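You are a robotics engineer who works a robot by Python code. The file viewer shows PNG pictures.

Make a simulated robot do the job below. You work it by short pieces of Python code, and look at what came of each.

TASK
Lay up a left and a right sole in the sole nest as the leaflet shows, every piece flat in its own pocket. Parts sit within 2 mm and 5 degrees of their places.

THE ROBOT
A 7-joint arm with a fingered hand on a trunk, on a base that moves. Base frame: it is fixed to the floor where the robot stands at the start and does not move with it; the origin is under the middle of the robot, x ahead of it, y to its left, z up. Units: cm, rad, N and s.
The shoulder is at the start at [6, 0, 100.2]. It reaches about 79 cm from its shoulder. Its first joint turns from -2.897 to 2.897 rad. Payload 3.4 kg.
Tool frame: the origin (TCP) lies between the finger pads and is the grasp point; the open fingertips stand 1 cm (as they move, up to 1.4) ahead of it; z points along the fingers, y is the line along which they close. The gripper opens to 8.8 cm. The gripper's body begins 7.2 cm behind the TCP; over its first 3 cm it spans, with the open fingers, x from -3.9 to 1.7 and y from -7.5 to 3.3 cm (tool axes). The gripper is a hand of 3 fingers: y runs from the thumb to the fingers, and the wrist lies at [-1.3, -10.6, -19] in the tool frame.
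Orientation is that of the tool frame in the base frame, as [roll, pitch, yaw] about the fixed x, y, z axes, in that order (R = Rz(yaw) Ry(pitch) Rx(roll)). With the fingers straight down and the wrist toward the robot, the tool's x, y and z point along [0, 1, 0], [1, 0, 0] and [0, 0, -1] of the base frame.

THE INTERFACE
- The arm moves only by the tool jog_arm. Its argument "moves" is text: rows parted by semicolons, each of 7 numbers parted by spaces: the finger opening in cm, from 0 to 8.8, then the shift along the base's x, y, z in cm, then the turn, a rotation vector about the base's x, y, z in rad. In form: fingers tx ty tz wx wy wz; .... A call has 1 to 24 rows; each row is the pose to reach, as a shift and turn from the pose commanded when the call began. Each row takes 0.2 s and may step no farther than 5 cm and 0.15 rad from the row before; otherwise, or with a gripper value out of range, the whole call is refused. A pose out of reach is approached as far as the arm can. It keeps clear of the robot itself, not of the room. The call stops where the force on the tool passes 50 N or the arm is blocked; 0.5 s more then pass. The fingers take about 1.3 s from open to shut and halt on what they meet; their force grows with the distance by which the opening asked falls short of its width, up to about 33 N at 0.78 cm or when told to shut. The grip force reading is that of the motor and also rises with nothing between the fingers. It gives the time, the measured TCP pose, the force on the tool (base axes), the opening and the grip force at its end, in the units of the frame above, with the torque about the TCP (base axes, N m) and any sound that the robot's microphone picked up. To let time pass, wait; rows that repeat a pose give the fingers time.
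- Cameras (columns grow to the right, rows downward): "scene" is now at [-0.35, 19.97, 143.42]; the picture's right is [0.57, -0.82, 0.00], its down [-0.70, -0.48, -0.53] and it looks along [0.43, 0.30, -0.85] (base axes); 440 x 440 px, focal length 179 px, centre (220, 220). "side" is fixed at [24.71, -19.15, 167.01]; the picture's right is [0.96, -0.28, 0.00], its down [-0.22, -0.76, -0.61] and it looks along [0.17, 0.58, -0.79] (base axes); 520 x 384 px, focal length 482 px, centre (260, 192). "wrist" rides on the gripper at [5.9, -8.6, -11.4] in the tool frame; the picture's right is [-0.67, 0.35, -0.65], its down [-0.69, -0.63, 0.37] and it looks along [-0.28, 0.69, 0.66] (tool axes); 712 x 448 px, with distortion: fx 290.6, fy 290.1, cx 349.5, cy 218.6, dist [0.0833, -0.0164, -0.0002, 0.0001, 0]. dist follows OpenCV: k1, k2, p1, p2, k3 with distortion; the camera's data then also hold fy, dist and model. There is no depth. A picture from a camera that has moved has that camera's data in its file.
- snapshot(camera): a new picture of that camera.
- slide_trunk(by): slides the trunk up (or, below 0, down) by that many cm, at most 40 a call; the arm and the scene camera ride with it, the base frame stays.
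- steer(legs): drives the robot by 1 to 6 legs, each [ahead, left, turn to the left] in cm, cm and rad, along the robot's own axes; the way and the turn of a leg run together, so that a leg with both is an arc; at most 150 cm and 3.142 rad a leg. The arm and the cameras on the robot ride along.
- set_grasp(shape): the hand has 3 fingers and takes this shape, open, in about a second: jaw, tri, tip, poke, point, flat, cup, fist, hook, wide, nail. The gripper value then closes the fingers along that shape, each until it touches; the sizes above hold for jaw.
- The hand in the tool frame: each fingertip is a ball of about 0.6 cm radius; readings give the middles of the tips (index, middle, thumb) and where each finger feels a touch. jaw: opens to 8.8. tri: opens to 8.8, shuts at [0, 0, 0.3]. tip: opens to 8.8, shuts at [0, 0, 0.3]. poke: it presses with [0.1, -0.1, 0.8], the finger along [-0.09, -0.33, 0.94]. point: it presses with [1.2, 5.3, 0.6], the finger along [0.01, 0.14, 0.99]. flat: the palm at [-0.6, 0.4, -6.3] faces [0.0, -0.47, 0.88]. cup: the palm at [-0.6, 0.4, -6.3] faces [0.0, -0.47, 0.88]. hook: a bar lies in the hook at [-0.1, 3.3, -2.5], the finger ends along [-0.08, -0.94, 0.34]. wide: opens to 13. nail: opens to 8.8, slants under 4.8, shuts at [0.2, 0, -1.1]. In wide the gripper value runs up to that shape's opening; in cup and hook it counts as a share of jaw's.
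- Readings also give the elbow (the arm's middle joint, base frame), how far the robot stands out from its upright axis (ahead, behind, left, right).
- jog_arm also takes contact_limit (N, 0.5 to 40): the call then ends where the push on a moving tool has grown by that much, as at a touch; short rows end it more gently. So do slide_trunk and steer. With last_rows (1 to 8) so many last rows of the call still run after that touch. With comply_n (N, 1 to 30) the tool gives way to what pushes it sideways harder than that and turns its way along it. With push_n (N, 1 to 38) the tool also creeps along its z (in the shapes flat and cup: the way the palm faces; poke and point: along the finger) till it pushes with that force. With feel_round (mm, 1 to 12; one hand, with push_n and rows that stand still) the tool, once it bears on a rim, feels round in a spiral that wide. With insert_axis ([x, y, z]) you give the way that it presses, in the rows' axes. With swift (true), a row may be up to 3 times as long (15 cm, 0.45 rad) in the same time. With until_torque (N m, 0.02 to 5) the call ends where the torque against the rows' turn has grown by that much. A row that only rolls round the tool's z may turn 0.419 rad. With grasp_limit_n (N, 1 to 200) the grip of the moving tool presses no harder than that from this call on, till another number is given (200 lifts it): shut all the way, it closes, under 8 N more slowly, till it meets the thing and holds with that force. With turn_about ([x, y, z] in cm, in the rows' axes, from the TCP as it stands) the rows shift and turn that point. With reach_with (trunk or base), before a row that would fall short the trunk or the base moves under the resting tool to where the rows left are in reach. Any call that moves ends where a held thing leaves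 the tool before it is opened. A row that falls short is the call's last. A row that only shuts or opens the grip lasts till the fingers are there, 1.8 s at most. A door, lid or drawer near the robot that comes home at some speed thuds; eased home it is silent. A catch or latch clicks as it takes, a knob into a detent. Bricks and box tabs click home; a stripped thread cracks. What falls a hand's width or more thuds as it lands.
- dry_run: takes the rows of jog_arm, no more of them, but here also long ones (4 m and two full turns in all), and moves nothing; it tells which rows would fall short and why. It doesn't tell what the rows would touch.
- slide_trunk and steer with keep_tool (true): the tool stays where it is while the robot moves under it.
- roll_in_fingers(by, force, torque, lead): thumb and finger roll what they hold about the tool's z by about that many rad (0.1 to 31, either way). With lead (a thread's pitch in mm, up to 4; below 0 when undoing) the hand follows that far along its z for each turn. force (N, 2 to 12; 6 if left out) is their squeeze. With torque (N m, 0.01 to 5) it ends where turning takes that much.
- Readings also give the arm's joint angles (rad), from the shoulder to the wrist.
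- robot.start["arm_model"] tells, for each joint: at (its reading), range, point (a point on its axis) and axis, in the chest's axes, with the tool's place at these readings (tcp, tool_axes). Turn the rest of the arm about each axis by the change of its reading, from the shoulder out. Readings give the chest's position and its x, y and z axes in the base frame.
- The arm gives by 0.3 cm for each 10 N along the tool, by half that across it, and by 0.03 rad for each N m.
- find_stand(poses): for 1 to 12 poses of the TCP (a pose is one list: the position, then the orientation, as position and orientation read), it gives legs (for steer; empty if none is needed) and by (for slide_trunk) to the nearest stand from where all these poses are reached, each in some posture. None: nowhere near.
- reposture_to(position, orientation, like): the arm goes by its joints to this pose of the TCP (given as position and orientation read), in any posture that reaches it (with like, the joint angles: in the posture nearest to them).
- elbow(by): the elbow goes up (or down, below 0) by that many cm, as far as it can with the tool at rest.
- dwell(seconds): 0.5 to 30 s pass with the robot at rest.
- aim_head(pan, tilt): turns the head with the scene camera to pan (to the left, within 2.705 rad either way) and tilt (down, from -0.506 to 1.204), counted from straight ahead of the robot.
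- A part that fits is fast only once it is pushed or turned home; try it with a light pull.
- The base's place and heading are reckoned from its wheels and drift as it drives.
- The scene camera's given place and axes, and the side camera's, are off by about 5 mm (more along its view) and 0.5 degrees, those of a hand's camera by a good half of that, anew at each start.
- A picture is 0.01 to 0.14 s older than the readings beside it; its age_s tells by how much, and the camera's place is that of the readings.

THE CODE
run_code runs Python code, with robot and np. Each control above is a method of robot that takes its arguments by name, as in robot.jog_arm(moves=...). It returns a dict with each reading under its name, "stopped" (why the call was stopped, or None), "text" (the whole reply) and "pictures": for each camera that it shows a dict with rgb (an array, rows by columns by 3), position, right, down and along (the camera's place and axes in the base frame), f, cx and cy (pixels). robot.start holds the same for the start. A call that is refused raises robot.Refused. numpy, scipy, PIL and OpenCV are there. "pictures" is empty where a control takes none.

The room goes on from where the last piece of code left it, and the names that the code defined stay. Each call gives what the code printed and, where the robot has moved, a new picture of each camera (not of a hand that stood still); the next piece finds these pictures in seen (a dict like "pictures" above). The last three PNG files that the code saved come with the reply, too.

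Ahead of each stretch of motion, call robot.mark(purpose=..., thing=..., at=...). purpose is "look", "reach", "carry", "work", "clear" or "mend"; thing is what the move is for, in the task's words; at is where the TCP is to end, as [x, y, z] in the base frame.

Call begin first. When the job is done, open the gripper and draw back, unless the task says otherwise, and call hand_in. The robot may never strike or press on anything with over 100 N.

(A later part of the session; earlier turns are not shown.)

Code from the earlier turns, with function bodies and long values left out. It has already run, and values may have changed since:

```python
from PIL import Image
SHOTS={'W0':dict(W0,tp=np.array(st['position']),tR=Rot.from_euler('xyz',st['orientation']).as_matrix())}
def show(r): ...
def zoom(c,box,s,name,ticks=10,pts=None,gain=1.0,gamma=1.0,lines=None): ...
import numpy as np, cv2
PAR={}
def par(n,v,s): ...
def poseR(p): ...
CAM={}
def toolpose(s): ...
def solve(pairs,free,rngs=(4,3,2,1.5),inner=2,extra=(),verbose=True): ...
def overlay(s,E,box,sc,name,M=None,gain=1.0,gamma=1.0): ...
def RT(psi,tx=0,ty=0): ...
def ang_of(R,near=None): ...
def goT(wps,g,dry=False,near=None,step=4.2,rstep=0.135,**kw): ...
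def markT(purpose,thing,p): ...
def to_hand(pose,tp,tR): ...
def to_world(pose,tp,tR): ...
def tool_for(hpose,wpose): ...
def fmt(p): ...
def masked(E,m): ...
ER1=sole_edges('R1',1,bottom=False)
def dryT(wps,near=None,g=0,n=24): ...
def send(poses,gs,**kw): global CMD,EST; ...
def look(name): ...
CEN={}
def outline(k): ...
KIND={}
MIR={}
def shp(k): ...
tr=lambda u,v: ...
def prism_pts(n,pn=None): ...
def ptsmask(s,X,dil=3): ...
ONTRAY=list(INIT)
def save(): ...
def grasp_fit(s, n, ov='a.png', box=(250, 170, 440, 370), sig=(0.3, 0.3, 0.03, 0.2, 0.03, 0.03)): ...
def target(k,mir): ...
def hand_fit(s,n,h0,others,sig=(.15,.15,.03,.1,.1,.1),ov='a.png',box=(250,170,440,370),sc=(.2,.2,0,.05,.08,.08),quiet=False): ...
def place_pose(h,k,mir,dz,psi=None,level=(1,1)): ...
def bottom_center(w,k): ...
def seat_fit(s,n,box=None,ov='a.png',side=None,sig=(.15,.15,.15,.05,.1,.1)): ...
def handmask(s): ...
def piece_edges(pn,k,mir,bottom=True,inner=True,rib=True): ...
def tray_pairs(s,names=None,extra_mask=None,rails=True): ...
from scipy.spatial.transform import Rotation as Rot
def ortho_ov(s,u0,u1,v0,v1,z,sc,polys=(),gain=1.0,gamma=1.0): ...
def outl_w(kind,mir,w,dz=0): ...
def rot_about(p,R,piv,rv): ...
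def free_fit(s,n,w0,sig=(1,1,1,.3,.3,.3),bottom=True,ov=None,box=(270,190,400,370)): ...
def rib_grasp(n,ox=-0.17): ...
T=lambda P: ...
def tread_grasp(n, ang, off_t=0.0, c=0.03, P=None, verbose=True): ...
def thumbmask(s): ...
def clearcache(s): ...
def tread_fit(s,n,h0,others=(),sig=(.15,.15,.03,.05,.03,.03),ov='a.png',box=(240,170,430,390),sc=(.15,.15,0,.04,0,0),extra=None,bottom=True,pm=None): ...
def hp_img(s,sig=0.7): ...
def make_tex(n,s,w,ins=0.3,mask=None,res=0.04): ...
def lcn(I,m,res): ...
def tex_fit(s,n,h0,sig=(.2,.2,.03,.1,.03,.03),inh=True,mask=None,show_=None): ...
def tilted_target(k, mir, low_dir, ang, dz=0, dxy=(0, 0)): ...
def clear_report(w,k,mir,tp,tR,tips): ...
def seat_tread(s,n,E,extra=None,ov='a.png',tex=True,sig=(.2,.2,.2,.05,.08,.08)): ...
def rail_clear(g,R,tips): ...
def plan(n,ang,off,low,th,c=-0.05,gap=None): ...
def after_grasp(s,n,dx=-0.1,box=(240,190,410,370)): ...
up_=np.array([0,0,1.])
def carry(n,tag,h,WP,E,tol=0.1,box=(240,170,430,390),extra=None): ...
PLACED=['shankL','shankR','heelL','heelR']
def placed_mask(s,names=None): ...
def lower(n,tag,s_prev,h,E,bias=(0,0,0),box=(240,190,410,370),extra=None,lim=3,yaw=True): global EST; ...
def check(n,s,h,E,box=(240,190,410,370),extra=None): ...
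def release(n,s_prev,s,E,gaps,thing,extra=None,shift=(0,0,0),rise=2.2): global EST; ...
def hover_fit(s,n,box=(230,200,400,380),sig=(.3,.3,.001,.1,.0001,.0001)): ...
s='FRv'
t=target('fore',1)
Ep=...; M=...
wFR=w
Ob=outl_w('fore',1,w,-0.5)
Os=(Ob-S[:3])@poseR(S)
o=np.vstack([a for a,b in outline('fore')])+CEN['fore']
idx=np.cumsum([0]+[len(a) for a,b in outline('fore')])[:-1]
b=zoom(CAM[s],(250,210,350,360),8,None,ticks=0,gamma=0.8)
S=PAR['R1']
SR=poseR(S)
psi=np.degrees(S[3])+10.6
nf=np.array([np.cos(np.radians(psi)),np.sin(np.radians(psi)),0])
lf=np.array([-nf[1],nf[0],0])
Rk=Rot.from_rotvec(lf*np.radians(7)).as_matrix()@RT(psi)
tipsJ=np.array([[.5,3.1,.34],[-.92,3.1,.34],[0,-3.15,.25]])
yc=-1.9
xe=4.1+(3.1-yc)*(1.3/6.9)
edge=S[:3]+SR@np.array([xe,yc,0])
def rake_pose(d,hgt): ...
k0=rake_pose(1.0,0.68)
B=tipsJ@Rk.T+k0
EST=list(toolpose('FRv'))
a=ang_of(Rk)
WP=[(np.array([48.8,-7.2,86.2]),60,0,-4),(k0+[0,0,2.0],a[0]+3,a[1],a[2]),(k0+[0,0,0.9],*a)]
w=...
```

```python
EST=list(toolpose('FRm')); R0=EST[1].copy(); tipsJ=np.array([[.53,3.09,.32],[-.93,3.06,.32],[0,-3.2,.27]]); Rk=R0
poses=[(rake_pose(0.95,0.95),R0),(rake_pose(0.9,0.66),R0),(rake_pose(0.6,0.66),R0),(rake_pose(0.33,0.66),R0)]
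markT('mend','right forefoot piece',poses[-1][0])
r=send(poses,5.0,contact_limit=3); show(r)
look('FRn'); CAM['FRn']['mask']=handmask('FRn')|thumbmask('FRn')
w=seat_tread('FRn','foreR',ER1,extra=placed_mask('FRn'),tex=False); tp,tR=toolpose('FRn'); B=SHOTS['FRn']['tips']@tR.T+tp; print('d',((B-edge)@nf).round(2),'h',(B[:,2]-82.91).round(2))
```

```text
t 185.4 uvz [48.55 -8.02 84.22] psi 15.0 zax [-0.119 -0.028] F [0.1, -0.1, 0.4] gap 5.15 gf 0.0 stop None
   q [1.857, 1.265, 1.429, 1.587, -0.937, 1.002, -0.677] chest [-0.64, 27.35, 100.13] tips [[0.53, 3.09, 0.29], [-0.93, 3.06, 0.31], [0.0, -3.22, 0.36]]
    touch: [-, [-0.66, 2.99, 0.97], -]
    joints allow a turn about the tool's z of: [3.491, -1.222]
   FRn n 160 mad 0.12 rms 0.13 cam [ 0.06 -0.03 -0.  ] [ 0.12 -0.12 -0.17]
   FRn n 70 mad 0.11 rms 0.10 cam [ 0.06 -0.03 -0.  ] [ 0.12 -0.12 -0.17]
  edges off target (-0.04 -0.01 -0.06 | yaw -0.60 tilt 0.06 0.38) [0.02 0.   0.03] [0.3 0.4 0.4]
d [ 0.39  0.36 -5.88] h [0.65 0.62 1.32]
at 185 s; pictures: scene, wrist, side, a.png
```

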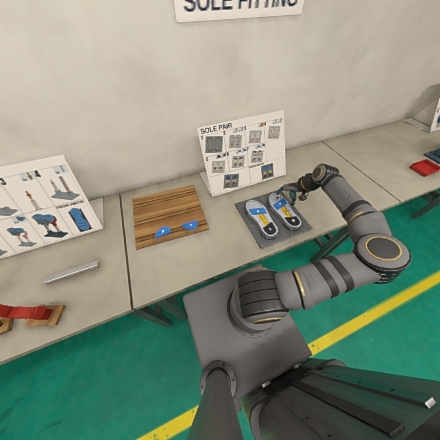

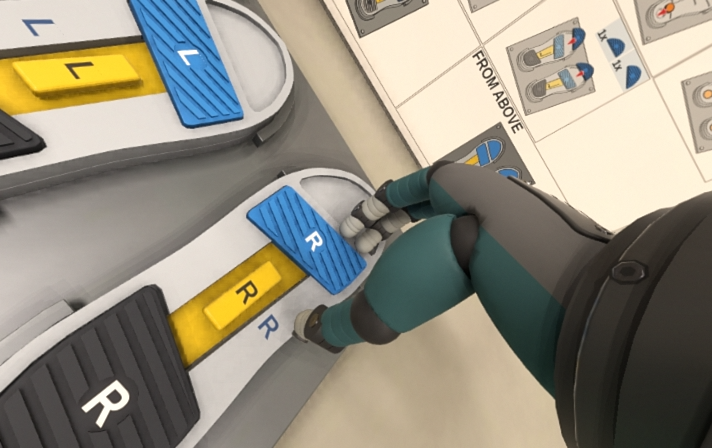

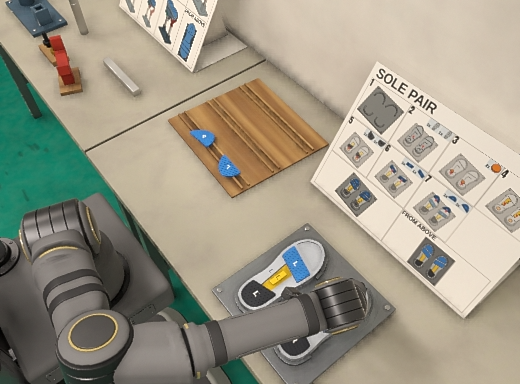

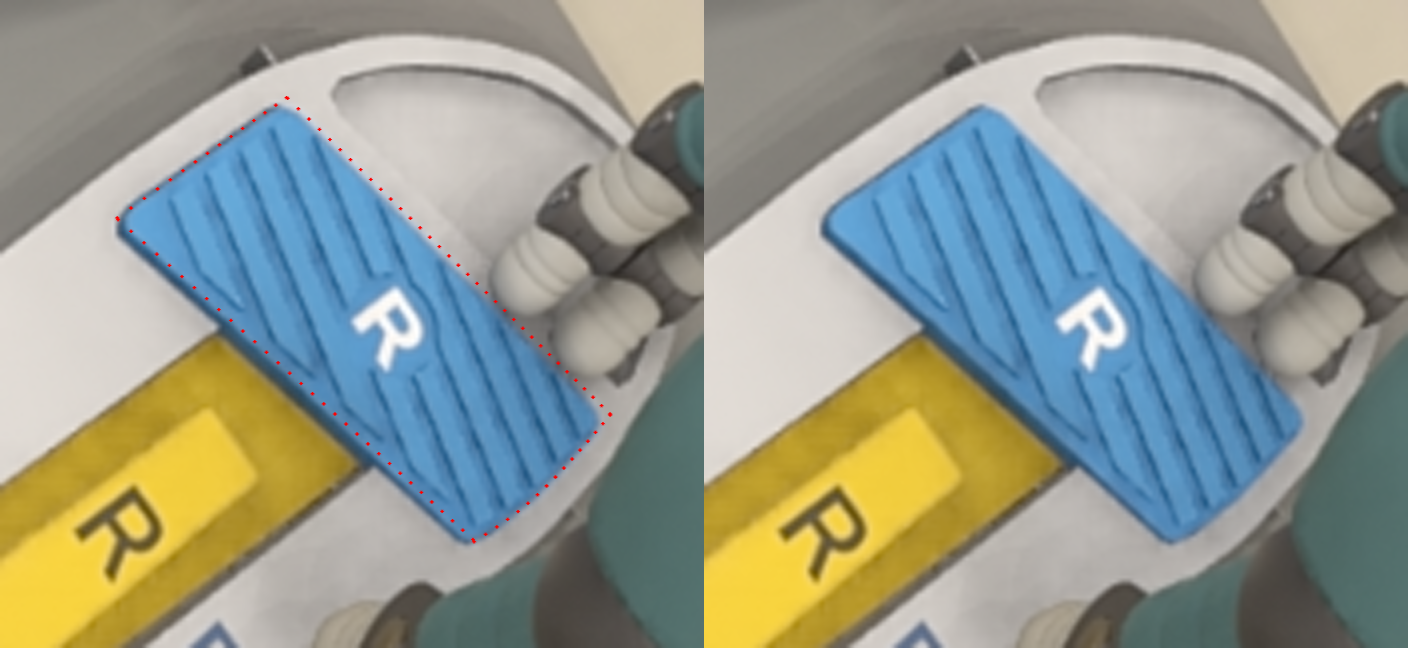

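```python
PLACED.append('foreR')
for off in (-0.3,-0.1,0.1): print(off,end=' '); tread_grasp('toeR',10.7,off)
for off in (-0.1,0.1,0.3): print(off,end=' '); tread_grasp('toeL',190.7,off)
g,R=tread_grasp('toeR',10.7,-0.1,c=-0.07); a=ang_of(R); print(g,a)
EST=list(toolpose('FRn')); p0,R0=EST[0].copy(),EST[1].copy(); a0=ang_of(R0)
WP=[(p0+[0.25,0.05,1.0],*a0),(p0+[1.0,3.0,2.7],a0[0],5,0),(np.array([54,22,87.2]),10,2,0),(g+[0,-3.0,3.6],*a),(g+[0,0,2.0],*a)]
if dryT(WP):
    markT('reach','right toe piece',g)
    r=goT(WP,5.0)
    wT=hover_fit('TRh','toeR')
```

```text
-0.3 index 2.11 middle 2.16 thumb -1.57 width 3.7 slopes [-14.3  18.9  -0.1]
-0.1 index 2.05 middle 2.21 thumb -1.57 width 3.7 slopes [-16.4  10.9  -0.1]
0.1 index 1.99 middle 2.24 thumb -1.57 width 3.68 slopes [-19.2   3.5  -0.1]
-0.1 index 1.57 middle 1.57 thumb -2.17 width 3.74 slopes [ 0.1  0.1 11.1]
0.1 index 1.57 middle 1.57 thumb -2.13 width 3.7 slopes [ 0.1  0.1 13. ]
0.3 index 1.57 middle 1.57 thumb -2.08 width 3.65 slopes [ 0.1  0.1 14.9]
index 2.05 middle 2.21 thumb -1.57 width 3.7 slopes [-16.4  10.9  -0.1]
[54.916 45.623 82.019] [5.284 0.    0.001]
15 15 every row is in reach
t 189.7 uvz [54.8  45.7  84.12] psi 5.5 zax [-0.003 -0.005] F [-0.2, -0.7, 0.5] gap 5.15 gf 0.0 stop None
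   q [0.365, 0.485, 0.998, 2.142, -1.545, 0.616, 1.674] chest [-0.74, 27.59, 100.33] tips [[0.53, 3.09, 0.29], [-0.93, 3.06, 0.31], [0.0, -3.22, 0.36]]
    joints allow a turn about the tool's z of: [2.793, -0.524]
   TRh n 261 mad 0.16 rms 0.21 cam [-0.04  0.01 -0.03] [-0.01 -0.07  0.05]
[54.708 45.63  84.06 ] [ 5.587  0.108 -0.313]
   TRh n 79 mad 0.16 rms 0.17 cam [-0.04  0.01 -0.03] [-0.01 -0.07  0.05]
TRh (54.62 45.69 81.84 | yaw -5.64 tilt 0.00 0.00) sd [0.   0.01 0.  ] [0.2 0.  0. ]
was (54.63 45.70 81.84 | yaw -5.42 tilt 0.00 0.00)
at 190 s; pictures: scene, wrist, side, a.png
```

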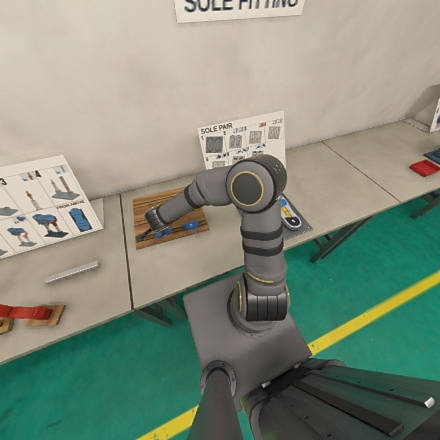

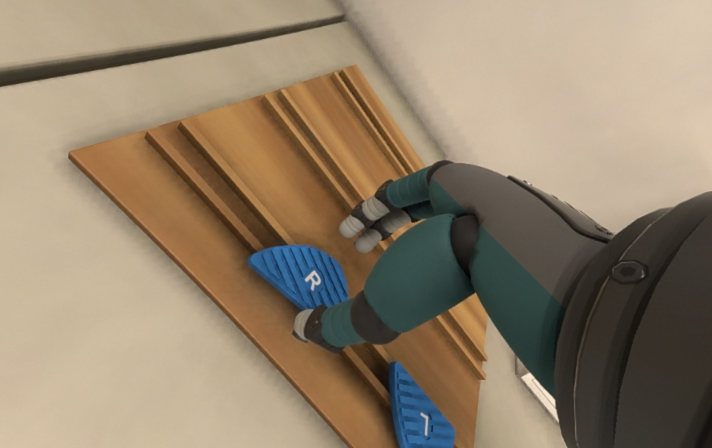

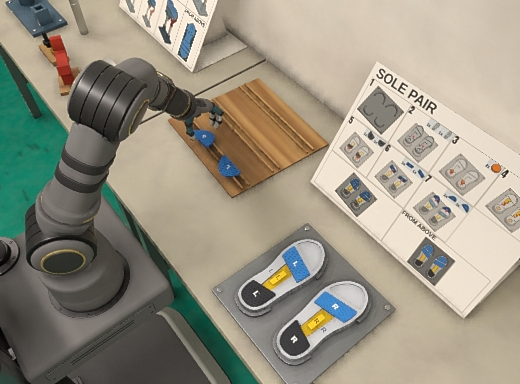

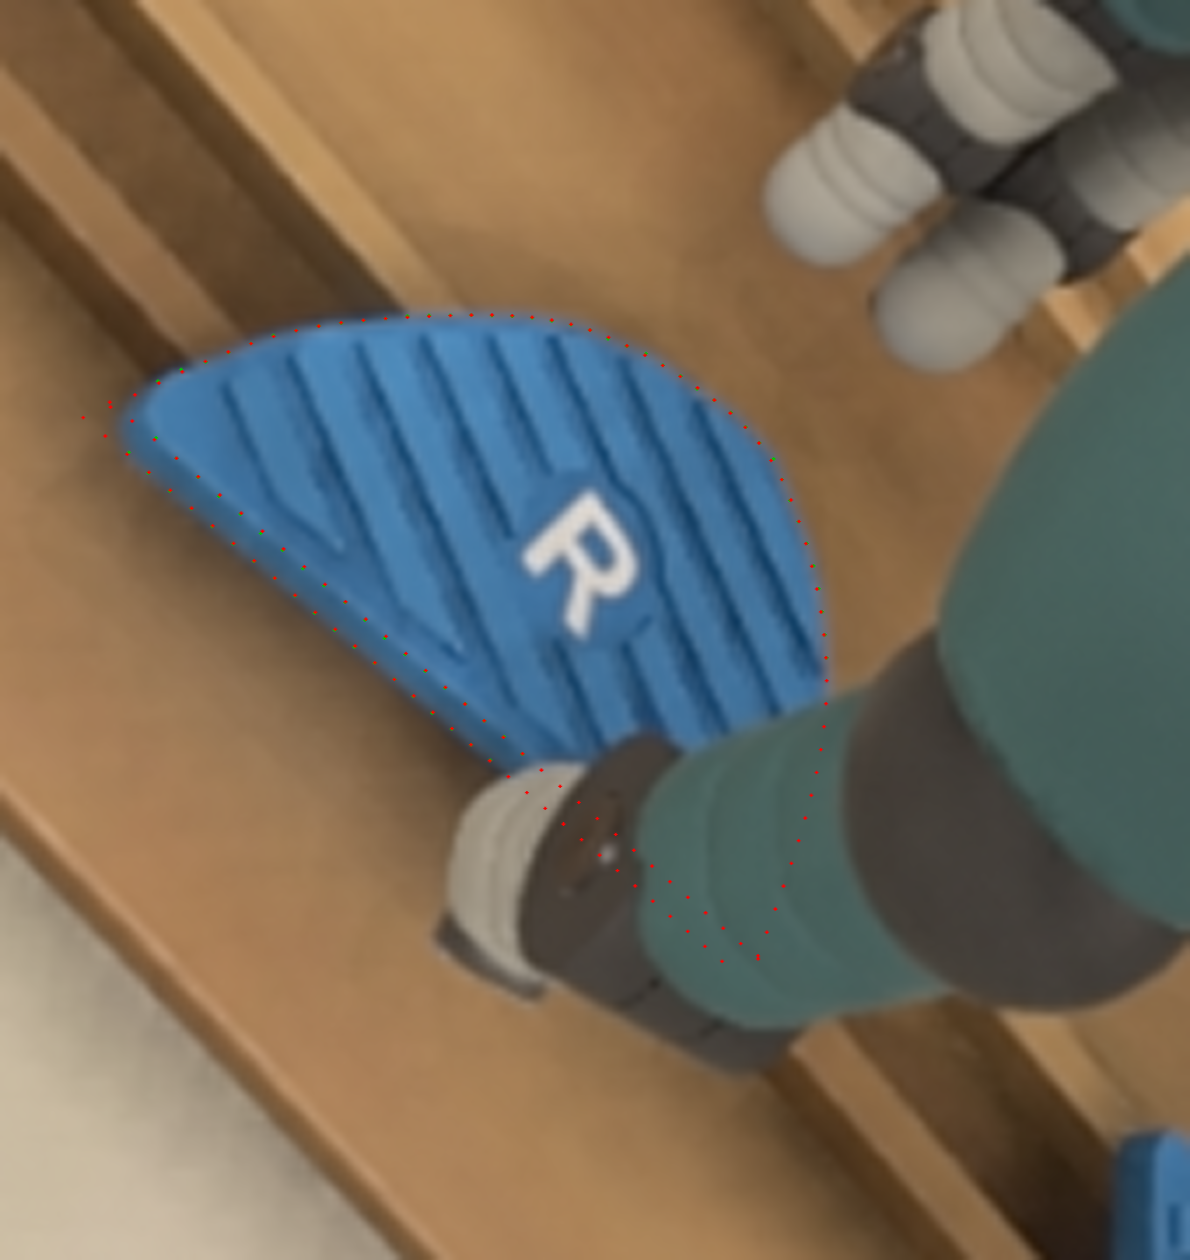

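```python
PAR['toeR'][:]=wT; make_tex('toeR','TRh',wT)
g,R=tread_grasp('toeR',10.7,-0.2,c=-0.05)
EST=list(toolpose('TRh'))
markT('reach','right toe piece',g)
r=send([(g+[0,0,1.0],R),(g+[0,0,.3],R),(g,R),(g,R),(g,R),(g,R)],[5.0]*3+[0]*3,grasp_limit_n=6); show(r)
hT,hTe=after_grasp('TRg','toeR',dx=-0.05)
```

```text
index 2.08 middle 2.19 thumb -1.57 width 3.7 slopes [-14.9  15.9  -0.1]
t 192.1 uvz [55.06 45.64 81.8 ] psi 4.9 zax [0.004 0.003] F [-0.4, -0.4, -0.2] gap 3.28 gf 6.1 stop None
   q [0.314, 0.548, 0.934, 2.143, -1.676, 0.621, 1.794] chest [-0.74, 27.6, 100.32] tips [[0.52, 2.02, 0.35], [-0.93, 2.18, 0.3], [0.11, -2.48, 0.19]]
    mean force: [0.26, 0.12, 0.11]
    touch: [[0.49, 1.62, 0.33], [-0.95, 1.74, 0.33], [-0.08, -2.06, 0.25]]
    joints allow a turn about the tool's z of: [2.793, -0.524]
   TRg n 160 mad 0.15 rms 0.20 cam [-0.08 -0.03  0.03] [0.   0.02 0.06]
if unmoved (-0.37 0.19 -0.08 | yaw -10.57 tilt -0.17 0.23)
tex TRg (-0.42 0.20 -0.08 | yaw -12.70 tilt -0.72 0.79) sd [0.033 0.022 0.045] [0.58 0.65 0.48] rms 0.24 n 6391
   TRg n 63 mad 0.15 rms 0.18 cam [-0.08 -0.03  0.03] [0.   0.02 0.06]
in hand (-0.45 0.23 -0.07 | yaw -12.25 tilt -0.31 1.05) sd [0.03 0.01 0.04] [0.3 0.5 0.6] was (-0.42 0.20 -0.08 | yaw -12.70 tilt -0.72 0.79)
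world (54.54 45.72 81.84 | yaw -7.32 tilt -0.21 0.81) target (53.11 -6.05 83.09 | yaw 4.07 tilt 0.00 0.00)
tool [55.008 45.535 81.915] [ 4.928 -0.228  0.171] est [54.92  45.52  82.039] [5.061 0.    0.001]
touch in piece [[1.97, 0.7, -0.22], [2.39, -0.68, -0.23], [-1.5, -0.64, -0.21]] balls [[2.36, 0.81, -0.23], [2.82, -0.57, -0.19], [-1.96, -0.54, -0.16]]
at 192 s; pictures: scene, wrist, side, a.png
```

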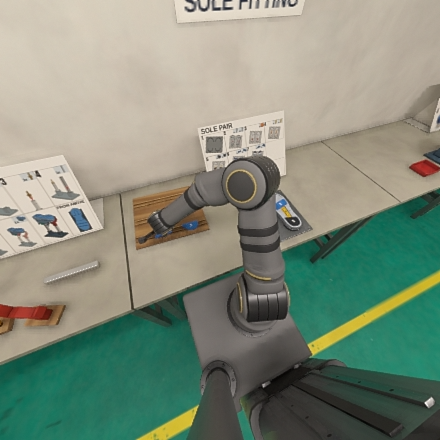

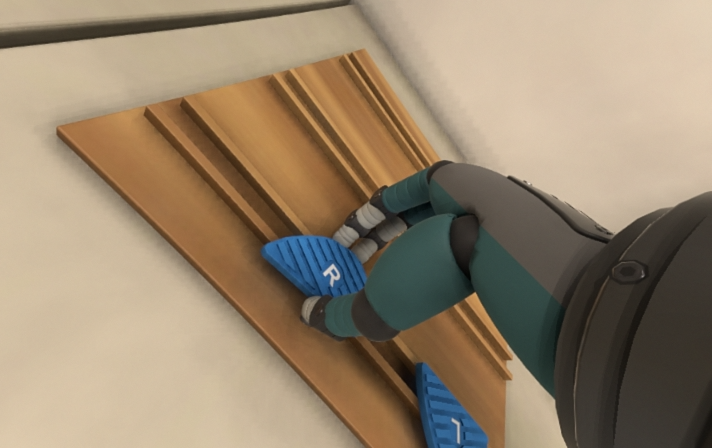

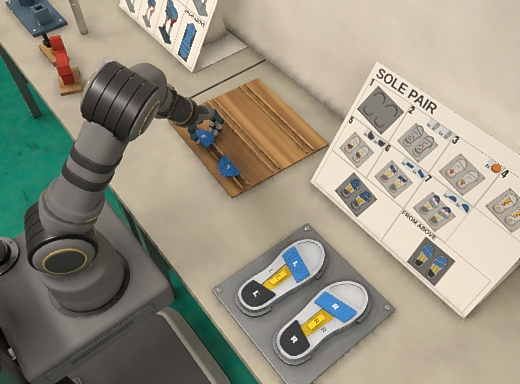

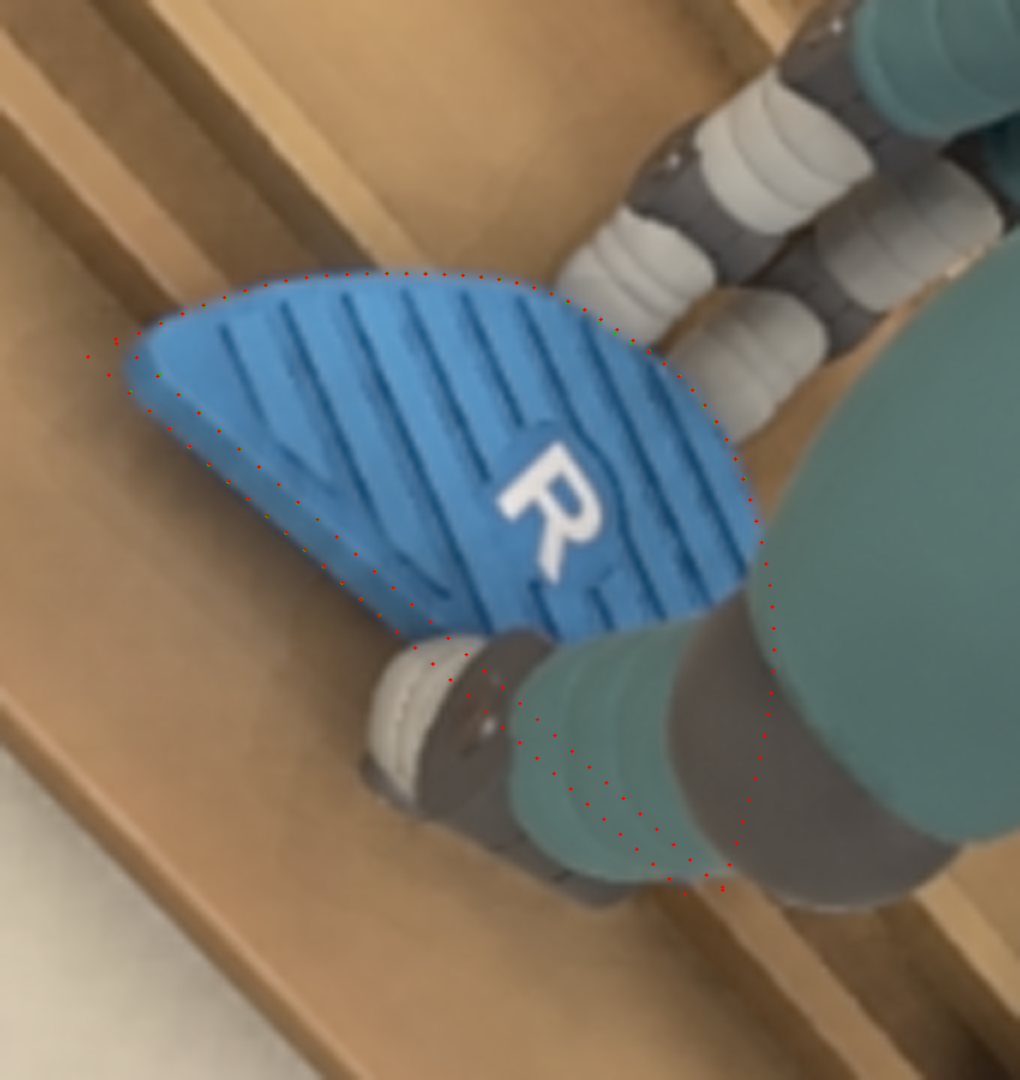

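```python
ONTRAY.remove('toeR'); hT=(hT+hTe)/2; hT[4:]*=0.5
tt=tilted_target('toe',1,14.7,3.2,dz=0.66)
tp,tR=tool_for(hT,tt); print(tp,ang_of(tR)); clear_report(tt,'toe',1,tp,tR,SHOTS['TRg']['tips'])
EST=list(toolpose('TRg')); p0,R0=EST[0].copy(),EST[1].copy(); a0=ang_of(R0); a=ang_of(tR); tp=tp+[0,0,0.3]
WP=[(p0+up_*.6,*a0),(p0+up_*1.7,*a0),(p0+[0,-3.0,3.9],a0[0]+1,0,0),(np.array([54.5,20,87.0]),11,1,0),(np.array([tp[0],tp[1]+3.5,86.7]),*a),(tp+[0,0,1.1],*a),(tp,*a)]
if dryT(WP):
    markT('carry','right toe piece',tp)
    h2,h2e=carry('toeR','TR',hT,WP,ER1,extra=placed_mask)
```

```text
[53.625 -6.126 83.922] [16.53   2.738  0.36 ]
piece bottom over rim 0.34 0.55 ball centres over rim [0.57 0.6  0.94] in sole [[9.47, 0.36], [9.94, -1.02], [5.18, -1.01]]
15 15 every row is in reach
t 193.0 uvz [54.8  45.55 83.66] psi 4.9 zax [0.004 0.003] F [0.1, -0.9, 0.8] gap 3.24 gf 6.0 stop None
   q [0.349, 0.49, 0.974, 2.143, -1.573, 0.607, 1.712] chest [-0.75, 27.59, 100.32] tips [[0.52, 2.02, 0.35], [-0.9, 2.14, 0.3], [0.11, -2.48, 0.19]]
    touch: [[0.55, 1.51, 0.35], [-0.86, 1.68, 0.3], [0.01, -2.09, 0.31]]
    joints allow a turn about the tool's z of: [2.793, -0.524]
tex TRu (-0.47 0.21 -0.07 | yaw -13.50 tilt -1.26 1.12) sd [0.052 0.034 0.072] [0.63 0.71 0.56] rms 0.25 n 6385
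t 197.2 uvz [53.66 -6.08 84.2 ] psi 16.0 zax [-0.052 -0.01 ] F [0.6, 0.2, 0.1] gap 3.21 gf 6.3 stop None
   q [1.723, 1.278, 1.407, 1.518, -0.909, 0.932, -0.658] chest [-0.67, 27.44, 100.16] tips [[0.56, 1.98, 0.28], [-0.9, 2.14, 0.3], [0.11, -2.48, 0.19]]
    touch: [[0.55, 1.63, 0.28], [-0.88, 1.69, 0.33], [-0.02, -2.12, 0.34]]
    joints allow a turn about the tool's z of: [3.316, -1.047]
tex TRp (-0.45 0.19 -0.07 | yaw -13.30 tilt -0.91 1.16) sd [0.033 0.022 0.045] [0.57 0.63 0.48] rms 0.26 n 6300
   TRp n 63 mad 0.15 rms 0.19 cam [0. 0. 0.] [0. 0. 0.]
   TRp n 102 mad 0.12 rms 0.14 cam [ 0.11 -0.14  0.  ] [ 0.06  0.01 -0.09]
in hand (-0.47 0.20 -0.07 | yaw -12.62 tilt -0.11 1.43) sd [0.03 0.01 0.04] [0.3 0.5 0.6] was (-0.45 0.19 -0.07 | yaw -13.30 tilt -0.91 1.16)
world (53.28 -6.15 84.22 | yaw 3.27 tilt -1.03 4.31) target (53.11 -6.05 83.09 | yaw 4.07 tilt 0.00 0.00)
tool [53.788 -6.212 84.26 ] [15.878  2.99   0.297] est [53.625 -6.126 84.222] [16.53   2.738  0.36 ]
touch in piece [[1.98, 0.8, -0.16], [2.35, -0.58, -0.21], [-1.55, -0.57, -0.31]] balls [[2.32, 0.89, -0.15], [2.8, -0.5, -0.17], [-1.94, -0.53, -0.17]]
tex world (53.30 -6.15 84.21 | yaw 2.60 tilt -1.73 3.82) wanted (53.14 -6.04 83.87 | yaw 4.07 tilt -0.81 3.10)
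at 197 s; pictures: scene, wrist, side, a.png
```

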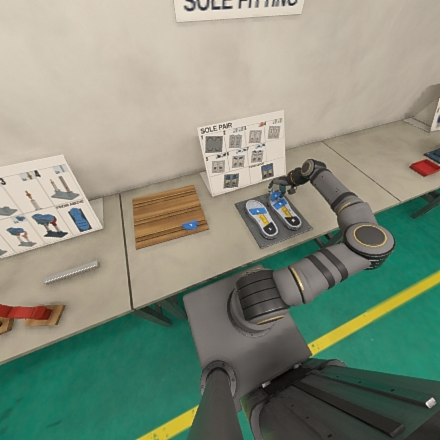

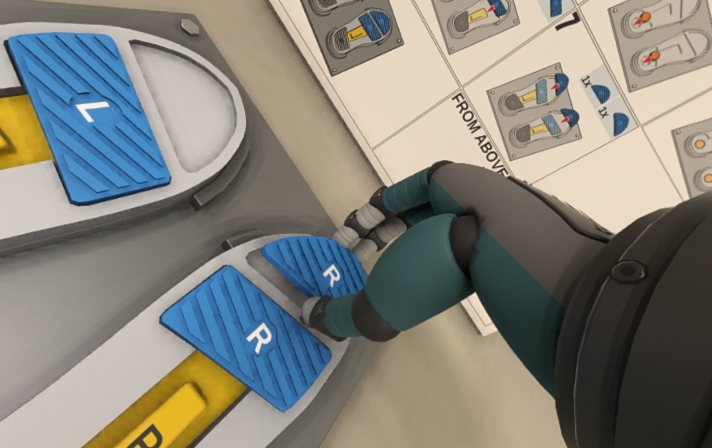

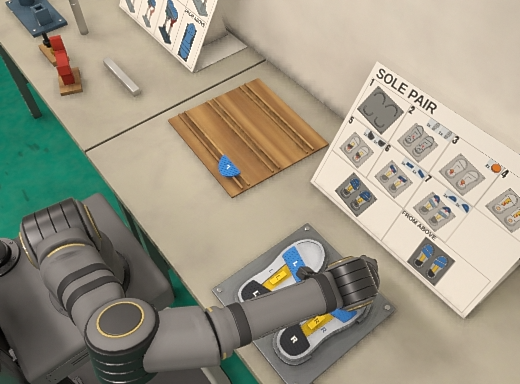

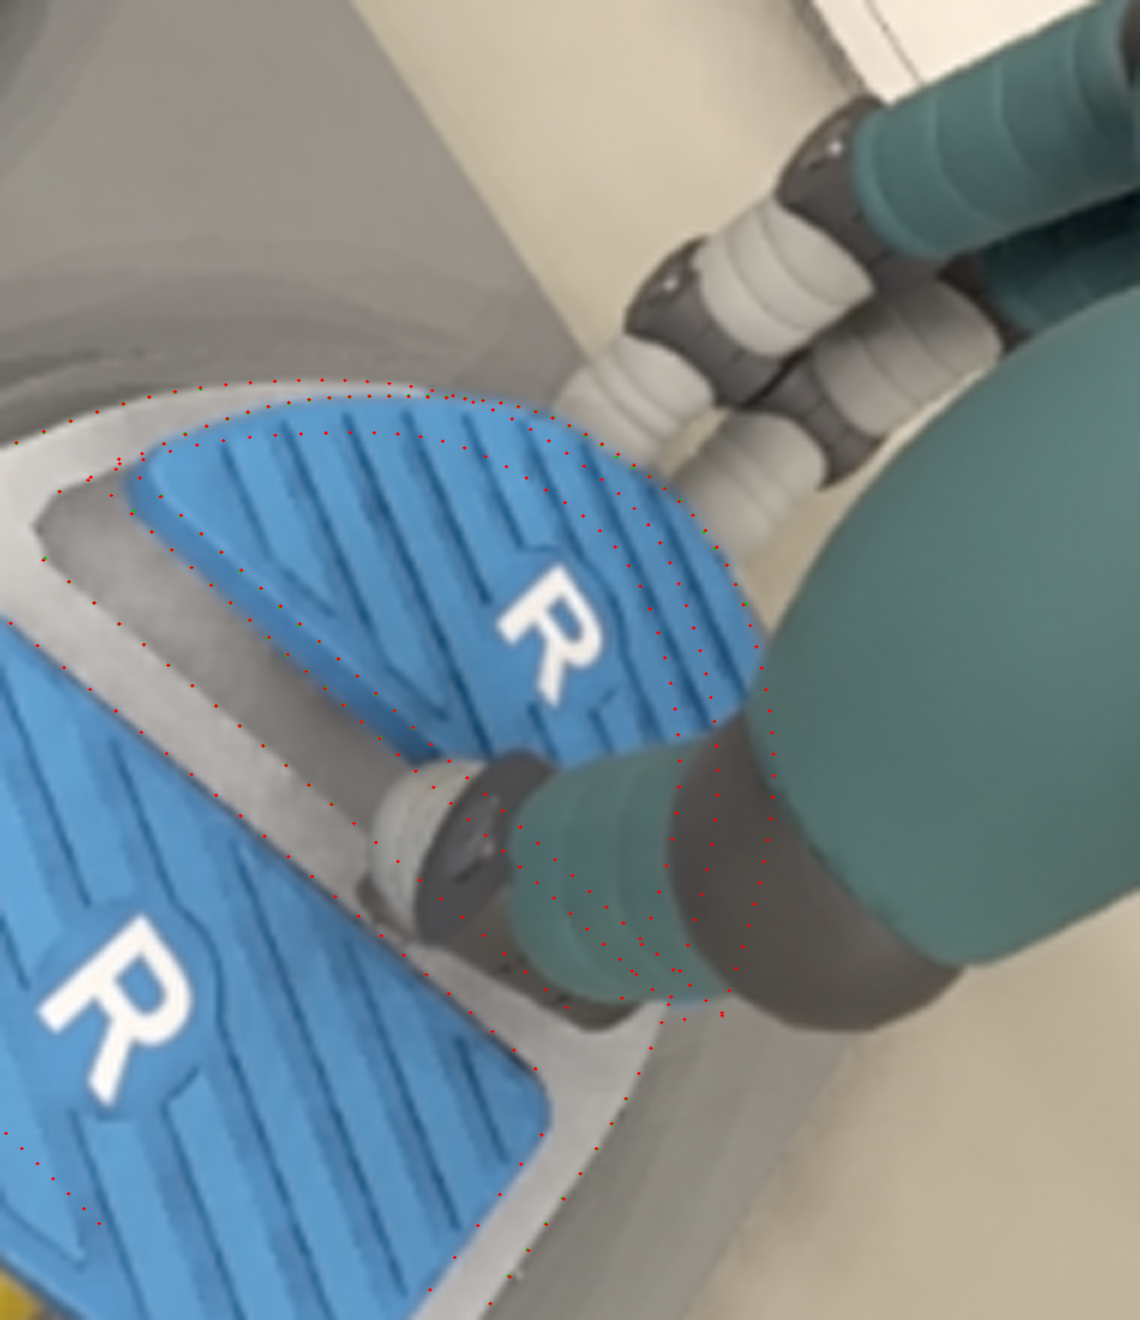

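```python
EST=list(toolpose('TRp')); p0,R0=EST[0].copy(),EST[1].copy(); w=to_world(h2e,p0,R0)
d=outl_w('toe',1,tt,-0.5).mean(0)-outl_w('toe',1,w,-0.5).mean(0); dy=tt[3]-w[3]+0.002; print(d,np.degrees(dy))
p1,R1_=rot_about(p0,R0,w[:3],[0,0,dy])
poses=[(p1+[d[0],d[1],d[2]*0.5],R1_),(p1+d+[0,0,0.02],R1_)]
markT('carry','right toe piece',poses[-1][0])
r=send(poses,0,contact_limit=3,grasp_limit_n=2); show(r)
h3,h3e=check('toeR','TRq',h2e,ER1,extra=placed_mask)
def off_report(n,s,h):
    k=KIND[n]; m=MIR[n]; w=to_world(h,*toolpose(s)); O=outl_w(k,m,w,-0.5); T0=outl_w(k,m,target(k,m),-0.5); N=np.vstack([b for a,b in outline(k)])*[1,m]; N=np.c_[N,np.zeros(len(N))]@poseR(target(k,m)).T
    e=((O-T0)*N).sum(1); print('mean shift',(O-T0).mean(0).round(3),'worst overhang',e.max().round(3),'at',(T0[e.argmax()]).round(1))
off_report('toeR','TRq',h3e)
```

```text
[-0.124  0.103 -0.348] 0.9149604219799449
t 197.9 uvz [53.52 -5.92 83.93] psi 17.2 zax [-0.053 -0.01 ] F [0.2, 0.0, 1.3] gap 3.18 gf 2.6 stop None
   q [1.724, 1.286, 1.407, 1.52, -0.908, 0.937, -0.679] chest [-0.68, 27.44, 100.16] tips [[0.57, 1.97, 0.43], [-0.98, 2.09, 0.39], [0.04, -2.58, 0.35]]
    touch: [[0.37, 1.57, 0.3], [-0.79, 1.76, 0.46], [0.08, -2.36, 0.51]]
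    joints allow a turn about the tool's z of: [3.316, -1.047]
tex TRq (-0.52 0.20 -0.07 | yaw -12.79 tilt -0.96 0.97) sd [0.032 0.022 0.045] [0.56 0.63 0.46] rms 0.26 n 6548
   TRq n 63 mad 0.14 rms 0.16 cam [0. 0. 0.] [0. 0. 0.]
   TRq n 94 mad 0.10 rms 0.14 cam [ 0.13 -0.03  0.03] [ 0.04 -0.05 -0.11]
in hand (-0.54 0.19 -0.08 | yaw -12.39 tilt -0.45 1.16) sd [0.03 0.01 0.04] [0.3 0.5 0.6] was (-0.52 0.20 -0.07 | yaw -12.79 tilt -0.96 0.97)
world (53.11 -6.01 83.98 | yaw 4.64 tilt -1.39 3.88) target (53.11 -6.05 83.09 | yaw 4.07 tilt 0.00 0.00)
tool [53.685 -6.035 84.03 ] [17.02   2.958  0.266] est [53.665 -6.101 83.932] [16.793  2.99   0.297]
touch in piece [[2.02, 0.63, -0.18], [2.46, -0.46, -0.34], [-1.75, -0.5, -0.47]] balls [[2.37, 0.91, -0.3], [2.82, -0.58, -0.27], [-1.96, -0.58, -0.31]]
tex world (53.12 -5.99 83.98 | yaw 4.25 tilt -1.82 3.55) wanted (53.14 -6.04 83.87 | yaw 4.07 tilt -0.81 3.10)
piece bottom over rim 0.42 0.71 ball centres over rim [0.59 0.62 0.9 ] in sole [[9.46, 0.5], [9.93, -0.98], [5.16, -1.03]]
mean shift [-0.034  0.03   0.904] worst overhang 0.059 at [50.6 -2.8 82.6]
at 198 s; pictures: scene, wrist, side, a.png
```

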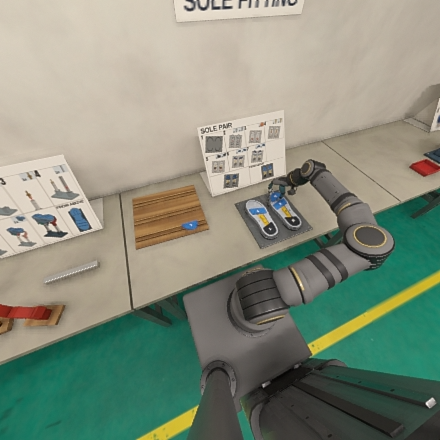

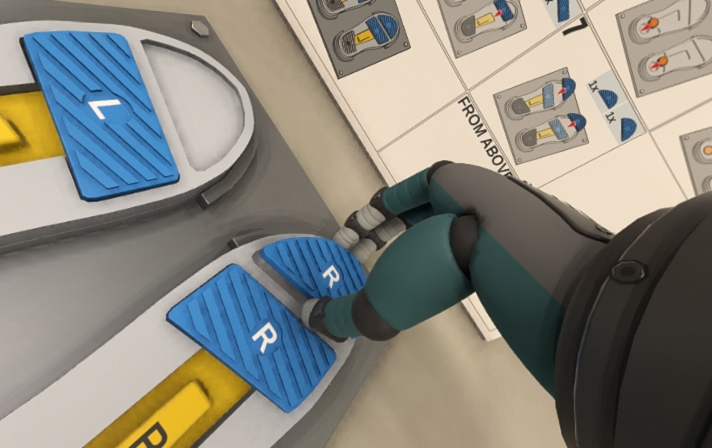

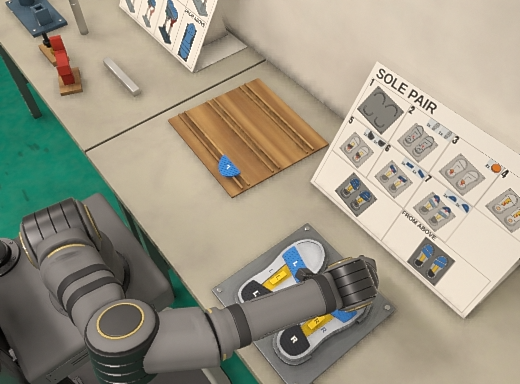

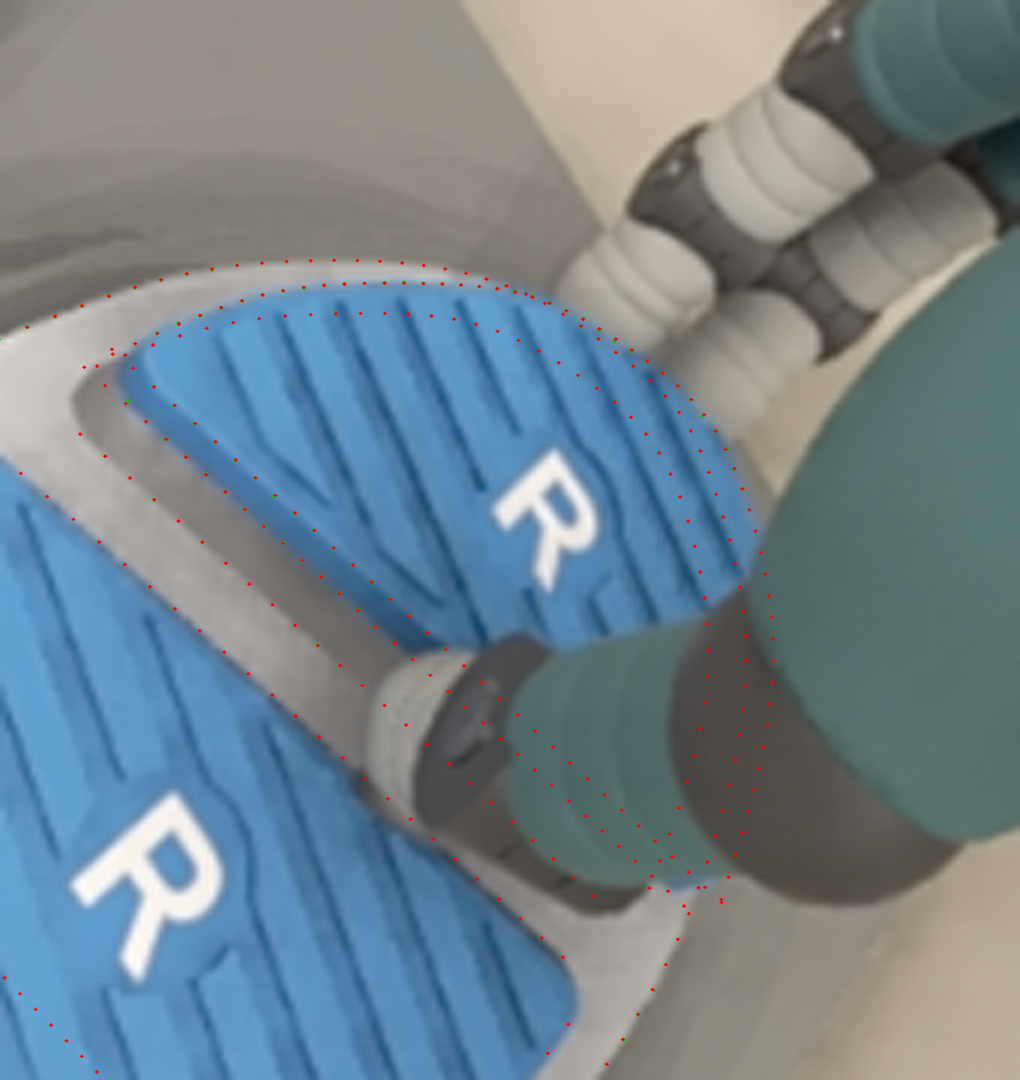

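```python
EST=list(toolpose('TRq')); p0,R0=EST[0].copy(),EST[1].copy(); p1=p0+[0.03,-0.02,0.06]
markT('clear','right toe piece',p1)
r=send([(p1,R0),(p1,R0),(p1,R0)],[0,0,4.3]); show(r)
look('TRr'); CAM['TRr']['mask']=handmask('TRr')|thumbmask('TRr')
w=seat_tread('TRr','toeR',ER1,extra=placed_mask('TRr'))
```

```text
t 199.5 uvz [53.47 -5.95 83.91] psi 17.2 zax [-0.053 -0.01 ] F [0.1, 0.0, -0.1] gap 4.3 gf 0.1 stop None
   q [1.726, 1.285, 1.407, 1.52, -0.908, 0.937, -0.679] chest [-0.67, 27.44, 100.16] tips [[0.51, 2.77, 0.42], [-0.94, 2.75, 0.4], [-0.01, -2.95, 0.3]]
    mean force: [0.03, -0.08, 0.12]
    joints allow a turn about the tool's z of: [3.316, -1.047]
   TRr n 101 mad 0.11 rms 0.13 cam [ 0.12 -0.03  0.04] [ 0.05 -0.07 -0.09]
tex TRr (53.06 -6.06 83.03 | yaw 3.89 tilt -0.37 -0.26) sd [0.061 0.022 0.089] [0.52 0.79 0.6 ] rms 0.26 n 6804
  tex off target (-0.05 -0.01 -0.06 | yaw -0.17 tilt -0.37 -0.26)
   TRr n 53 mad 0.12 rms 0.15 cam [ 0.12 -0.03  0.04] [ 0.05 -0.07 -0.09]
  edges off target (-0.07 0.00 -0.03 | yaw -0.10 tilt -0.67 0.44) [0.08 0.01 0.13] [0.3 0.6 1. ]
at 200 s; pictures: scene, wrist, side, a.png
```

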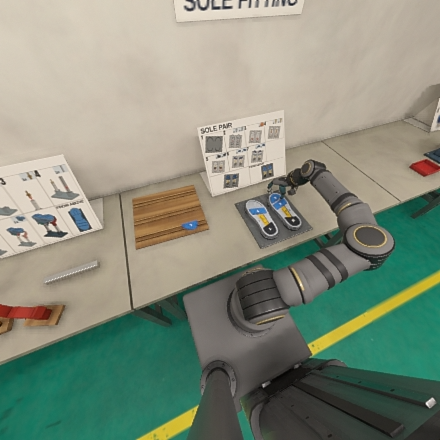

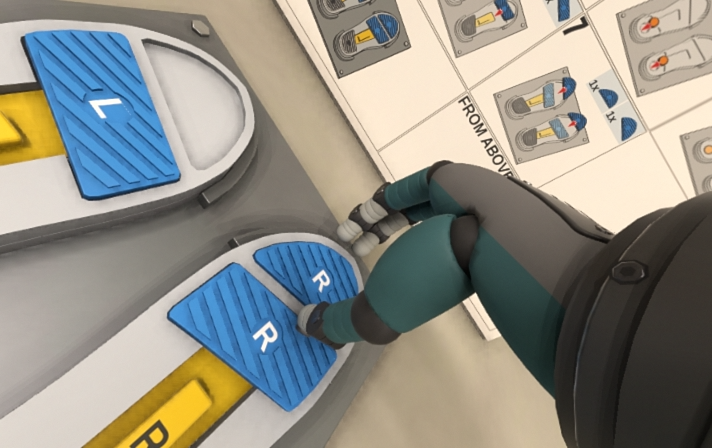

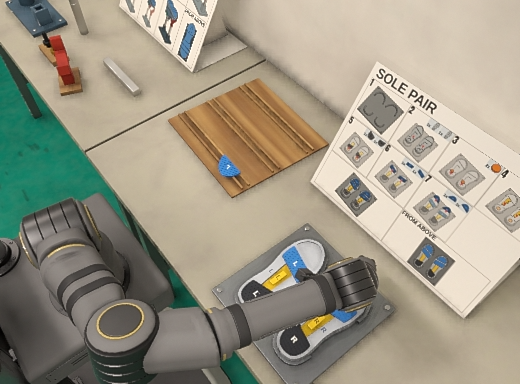

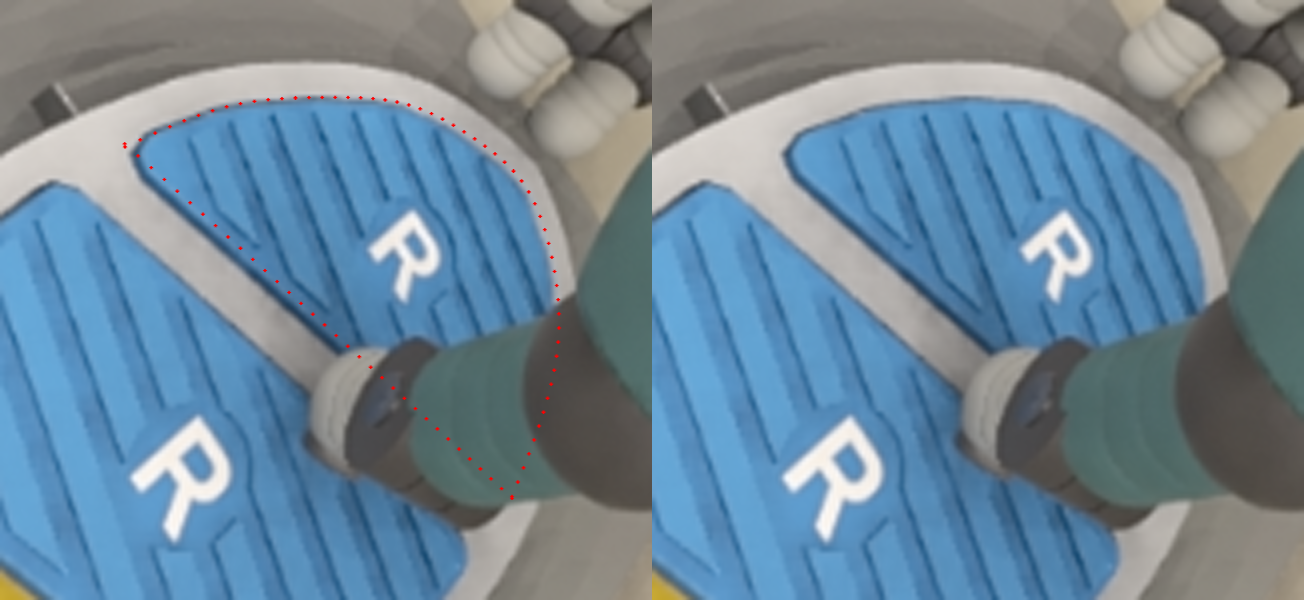

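```python
PLACED.append('toeR'); save()
for off in (-0.3,-0.45,-0.6,-0.75): print(off,end=' '); tread_grasp('toeL',190.7,off)
g,R=tread_grasp('toeL',190.7,-0.5,c=-0.04); a=ang_of(R); print(g,a)
h=to_hand(PAR['toeL'],g,R); tt=tilted_target('toe',-1,-13.7,2.0,dz=0.55); tp,tR=tool_for(h,tt); b=ang_of(tR); print(tp,b)
clear_report(tt,'toe',-1,tp,tR,[[.5,2.1,.33],[-.92,2.1,.33],[0,-2.45,.27]])
EST=list(toolpose('TRr')); p0,R0=EST[0].copy(),EST[1].copy(); a0=ang_of(R0)
WP1=[(p0+[0,0,1.0],*a0),(p0+[0.3,3.0,2.8],a0[0]-1,2,0),(np.array([54.5,16,87.0]),6,1,0),(g+[0,-3.0,3.6],*a),(g+[0,0,2.0],*a)]
WP2=[(g,*a),(g+[0,0,1.7],*a),(g+[0,-2.0,4.0],a[0]+12,0,0),(np.array([53,20,87.2]),82,0,0),(tp+[0,2.0,2.8],b[0]%360-10,b[1],b[2]),(tp+[0,0,1.1],b[0]%360,b[1],b[2]),(tp,b[0]%360,b[1],b[2])]
dryT(WP1); dryT(WP1+WP2)
```

```text
-0.3 index 1.57 middle 1.57 thumb -2.21 width 3.78 slopes [0.1 0.1 8.3]
-0.45 index 1.57 middle 1.57 thumb -2.23 width 3.8 slopes [0.1 0.1 5.8]
-0.6 index 1.57 middle 1.57 thumb -2.24 width 3.81 slopes [0.1 0.1 2.5]
-0.75 index 1.57 middle 1.57 thumb -2.24 width 3.81 slopes [ 0.1  0.1 -2.4]
index 1.57 middle 1.57 thumb -2.23 width 3.8 slopes [0.1 0.1 4.3]
[53.206 33.793 82.03 ] [-2.055 -0.    -0.   ]
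[53.516  5.42  83.912] [166.26   -2.      0.001]
piece bottom over rim 0.23 0.36 ball centres over rim [0.75 0.75 0.65] in sole [[5.4, -0.79], [5.67, -2.19], [9.96, -0.44]]
12 12 every row is in reach
35 24 every row is in reach
at 200 s; pictures: scene, wrist, side
```

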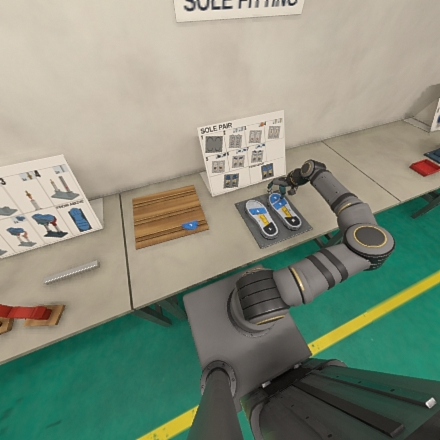

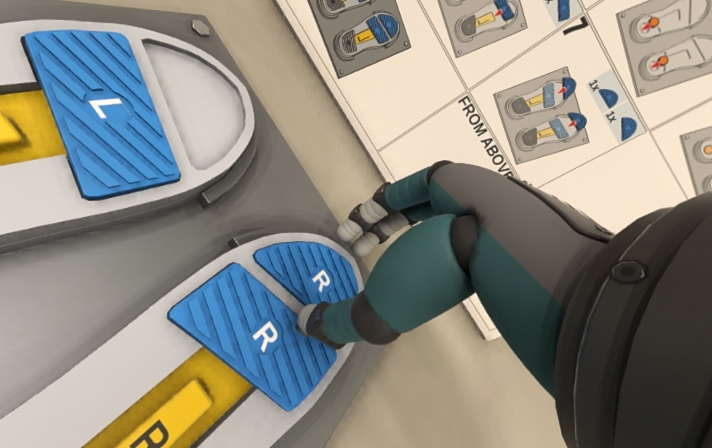

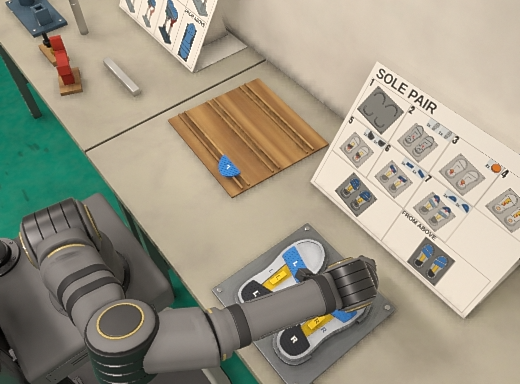

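```python
markT('reach','left toe piece',g)
r=goT(WP1,lambda i,n:min(5.0,4.3+0.35*(i+1)),grasp_limit_n=6)
wT=hover_fit('TLh','toeL')
```

```text
t 203.1 uvz [52.96 33.75 83.84] psi -1.7 zax [ 0.002 -0.001] F [0.8, 0.8, 0.5] gap 4.93 gf 0.1 stop None
   q [0.855, 0.232, 1.129, 2.402, -1.628, 0.353, 1.749] chest [-0.65, 27.51, 100.22] tips [[0.47, 3.06, 0.41], [-0.88, 3.09, 0.45], [-0.05, -3.1, 0.28]]
    joints allow a turn about the tool's z of: [3.316, -0.175]
   TLh n 179 mad 0.16 rms 0.20 cam [-0.01 -0.06  0.02] [ 0.03 -0.02  0.02]
[52.905 33.632 83.919] [-1.704 -0.158  0.005]
   TLh n 98 mad 0.16 rms 0.18 cam [-0.01 -0.06  0.02] [ 0.03 -0.02  0.02]
TLh (53.55 34.28 81.82 | yaw -171.47 tilt -0.00 -0.00) sd [0.   0.01 0.  ] [0.1 0.  0. ]
was (53.56 34.28 81.82 | yaw -171.35 tilt -0.00 -0.00)
at 203 s; pictures: scene, wrist, side, a.png
```

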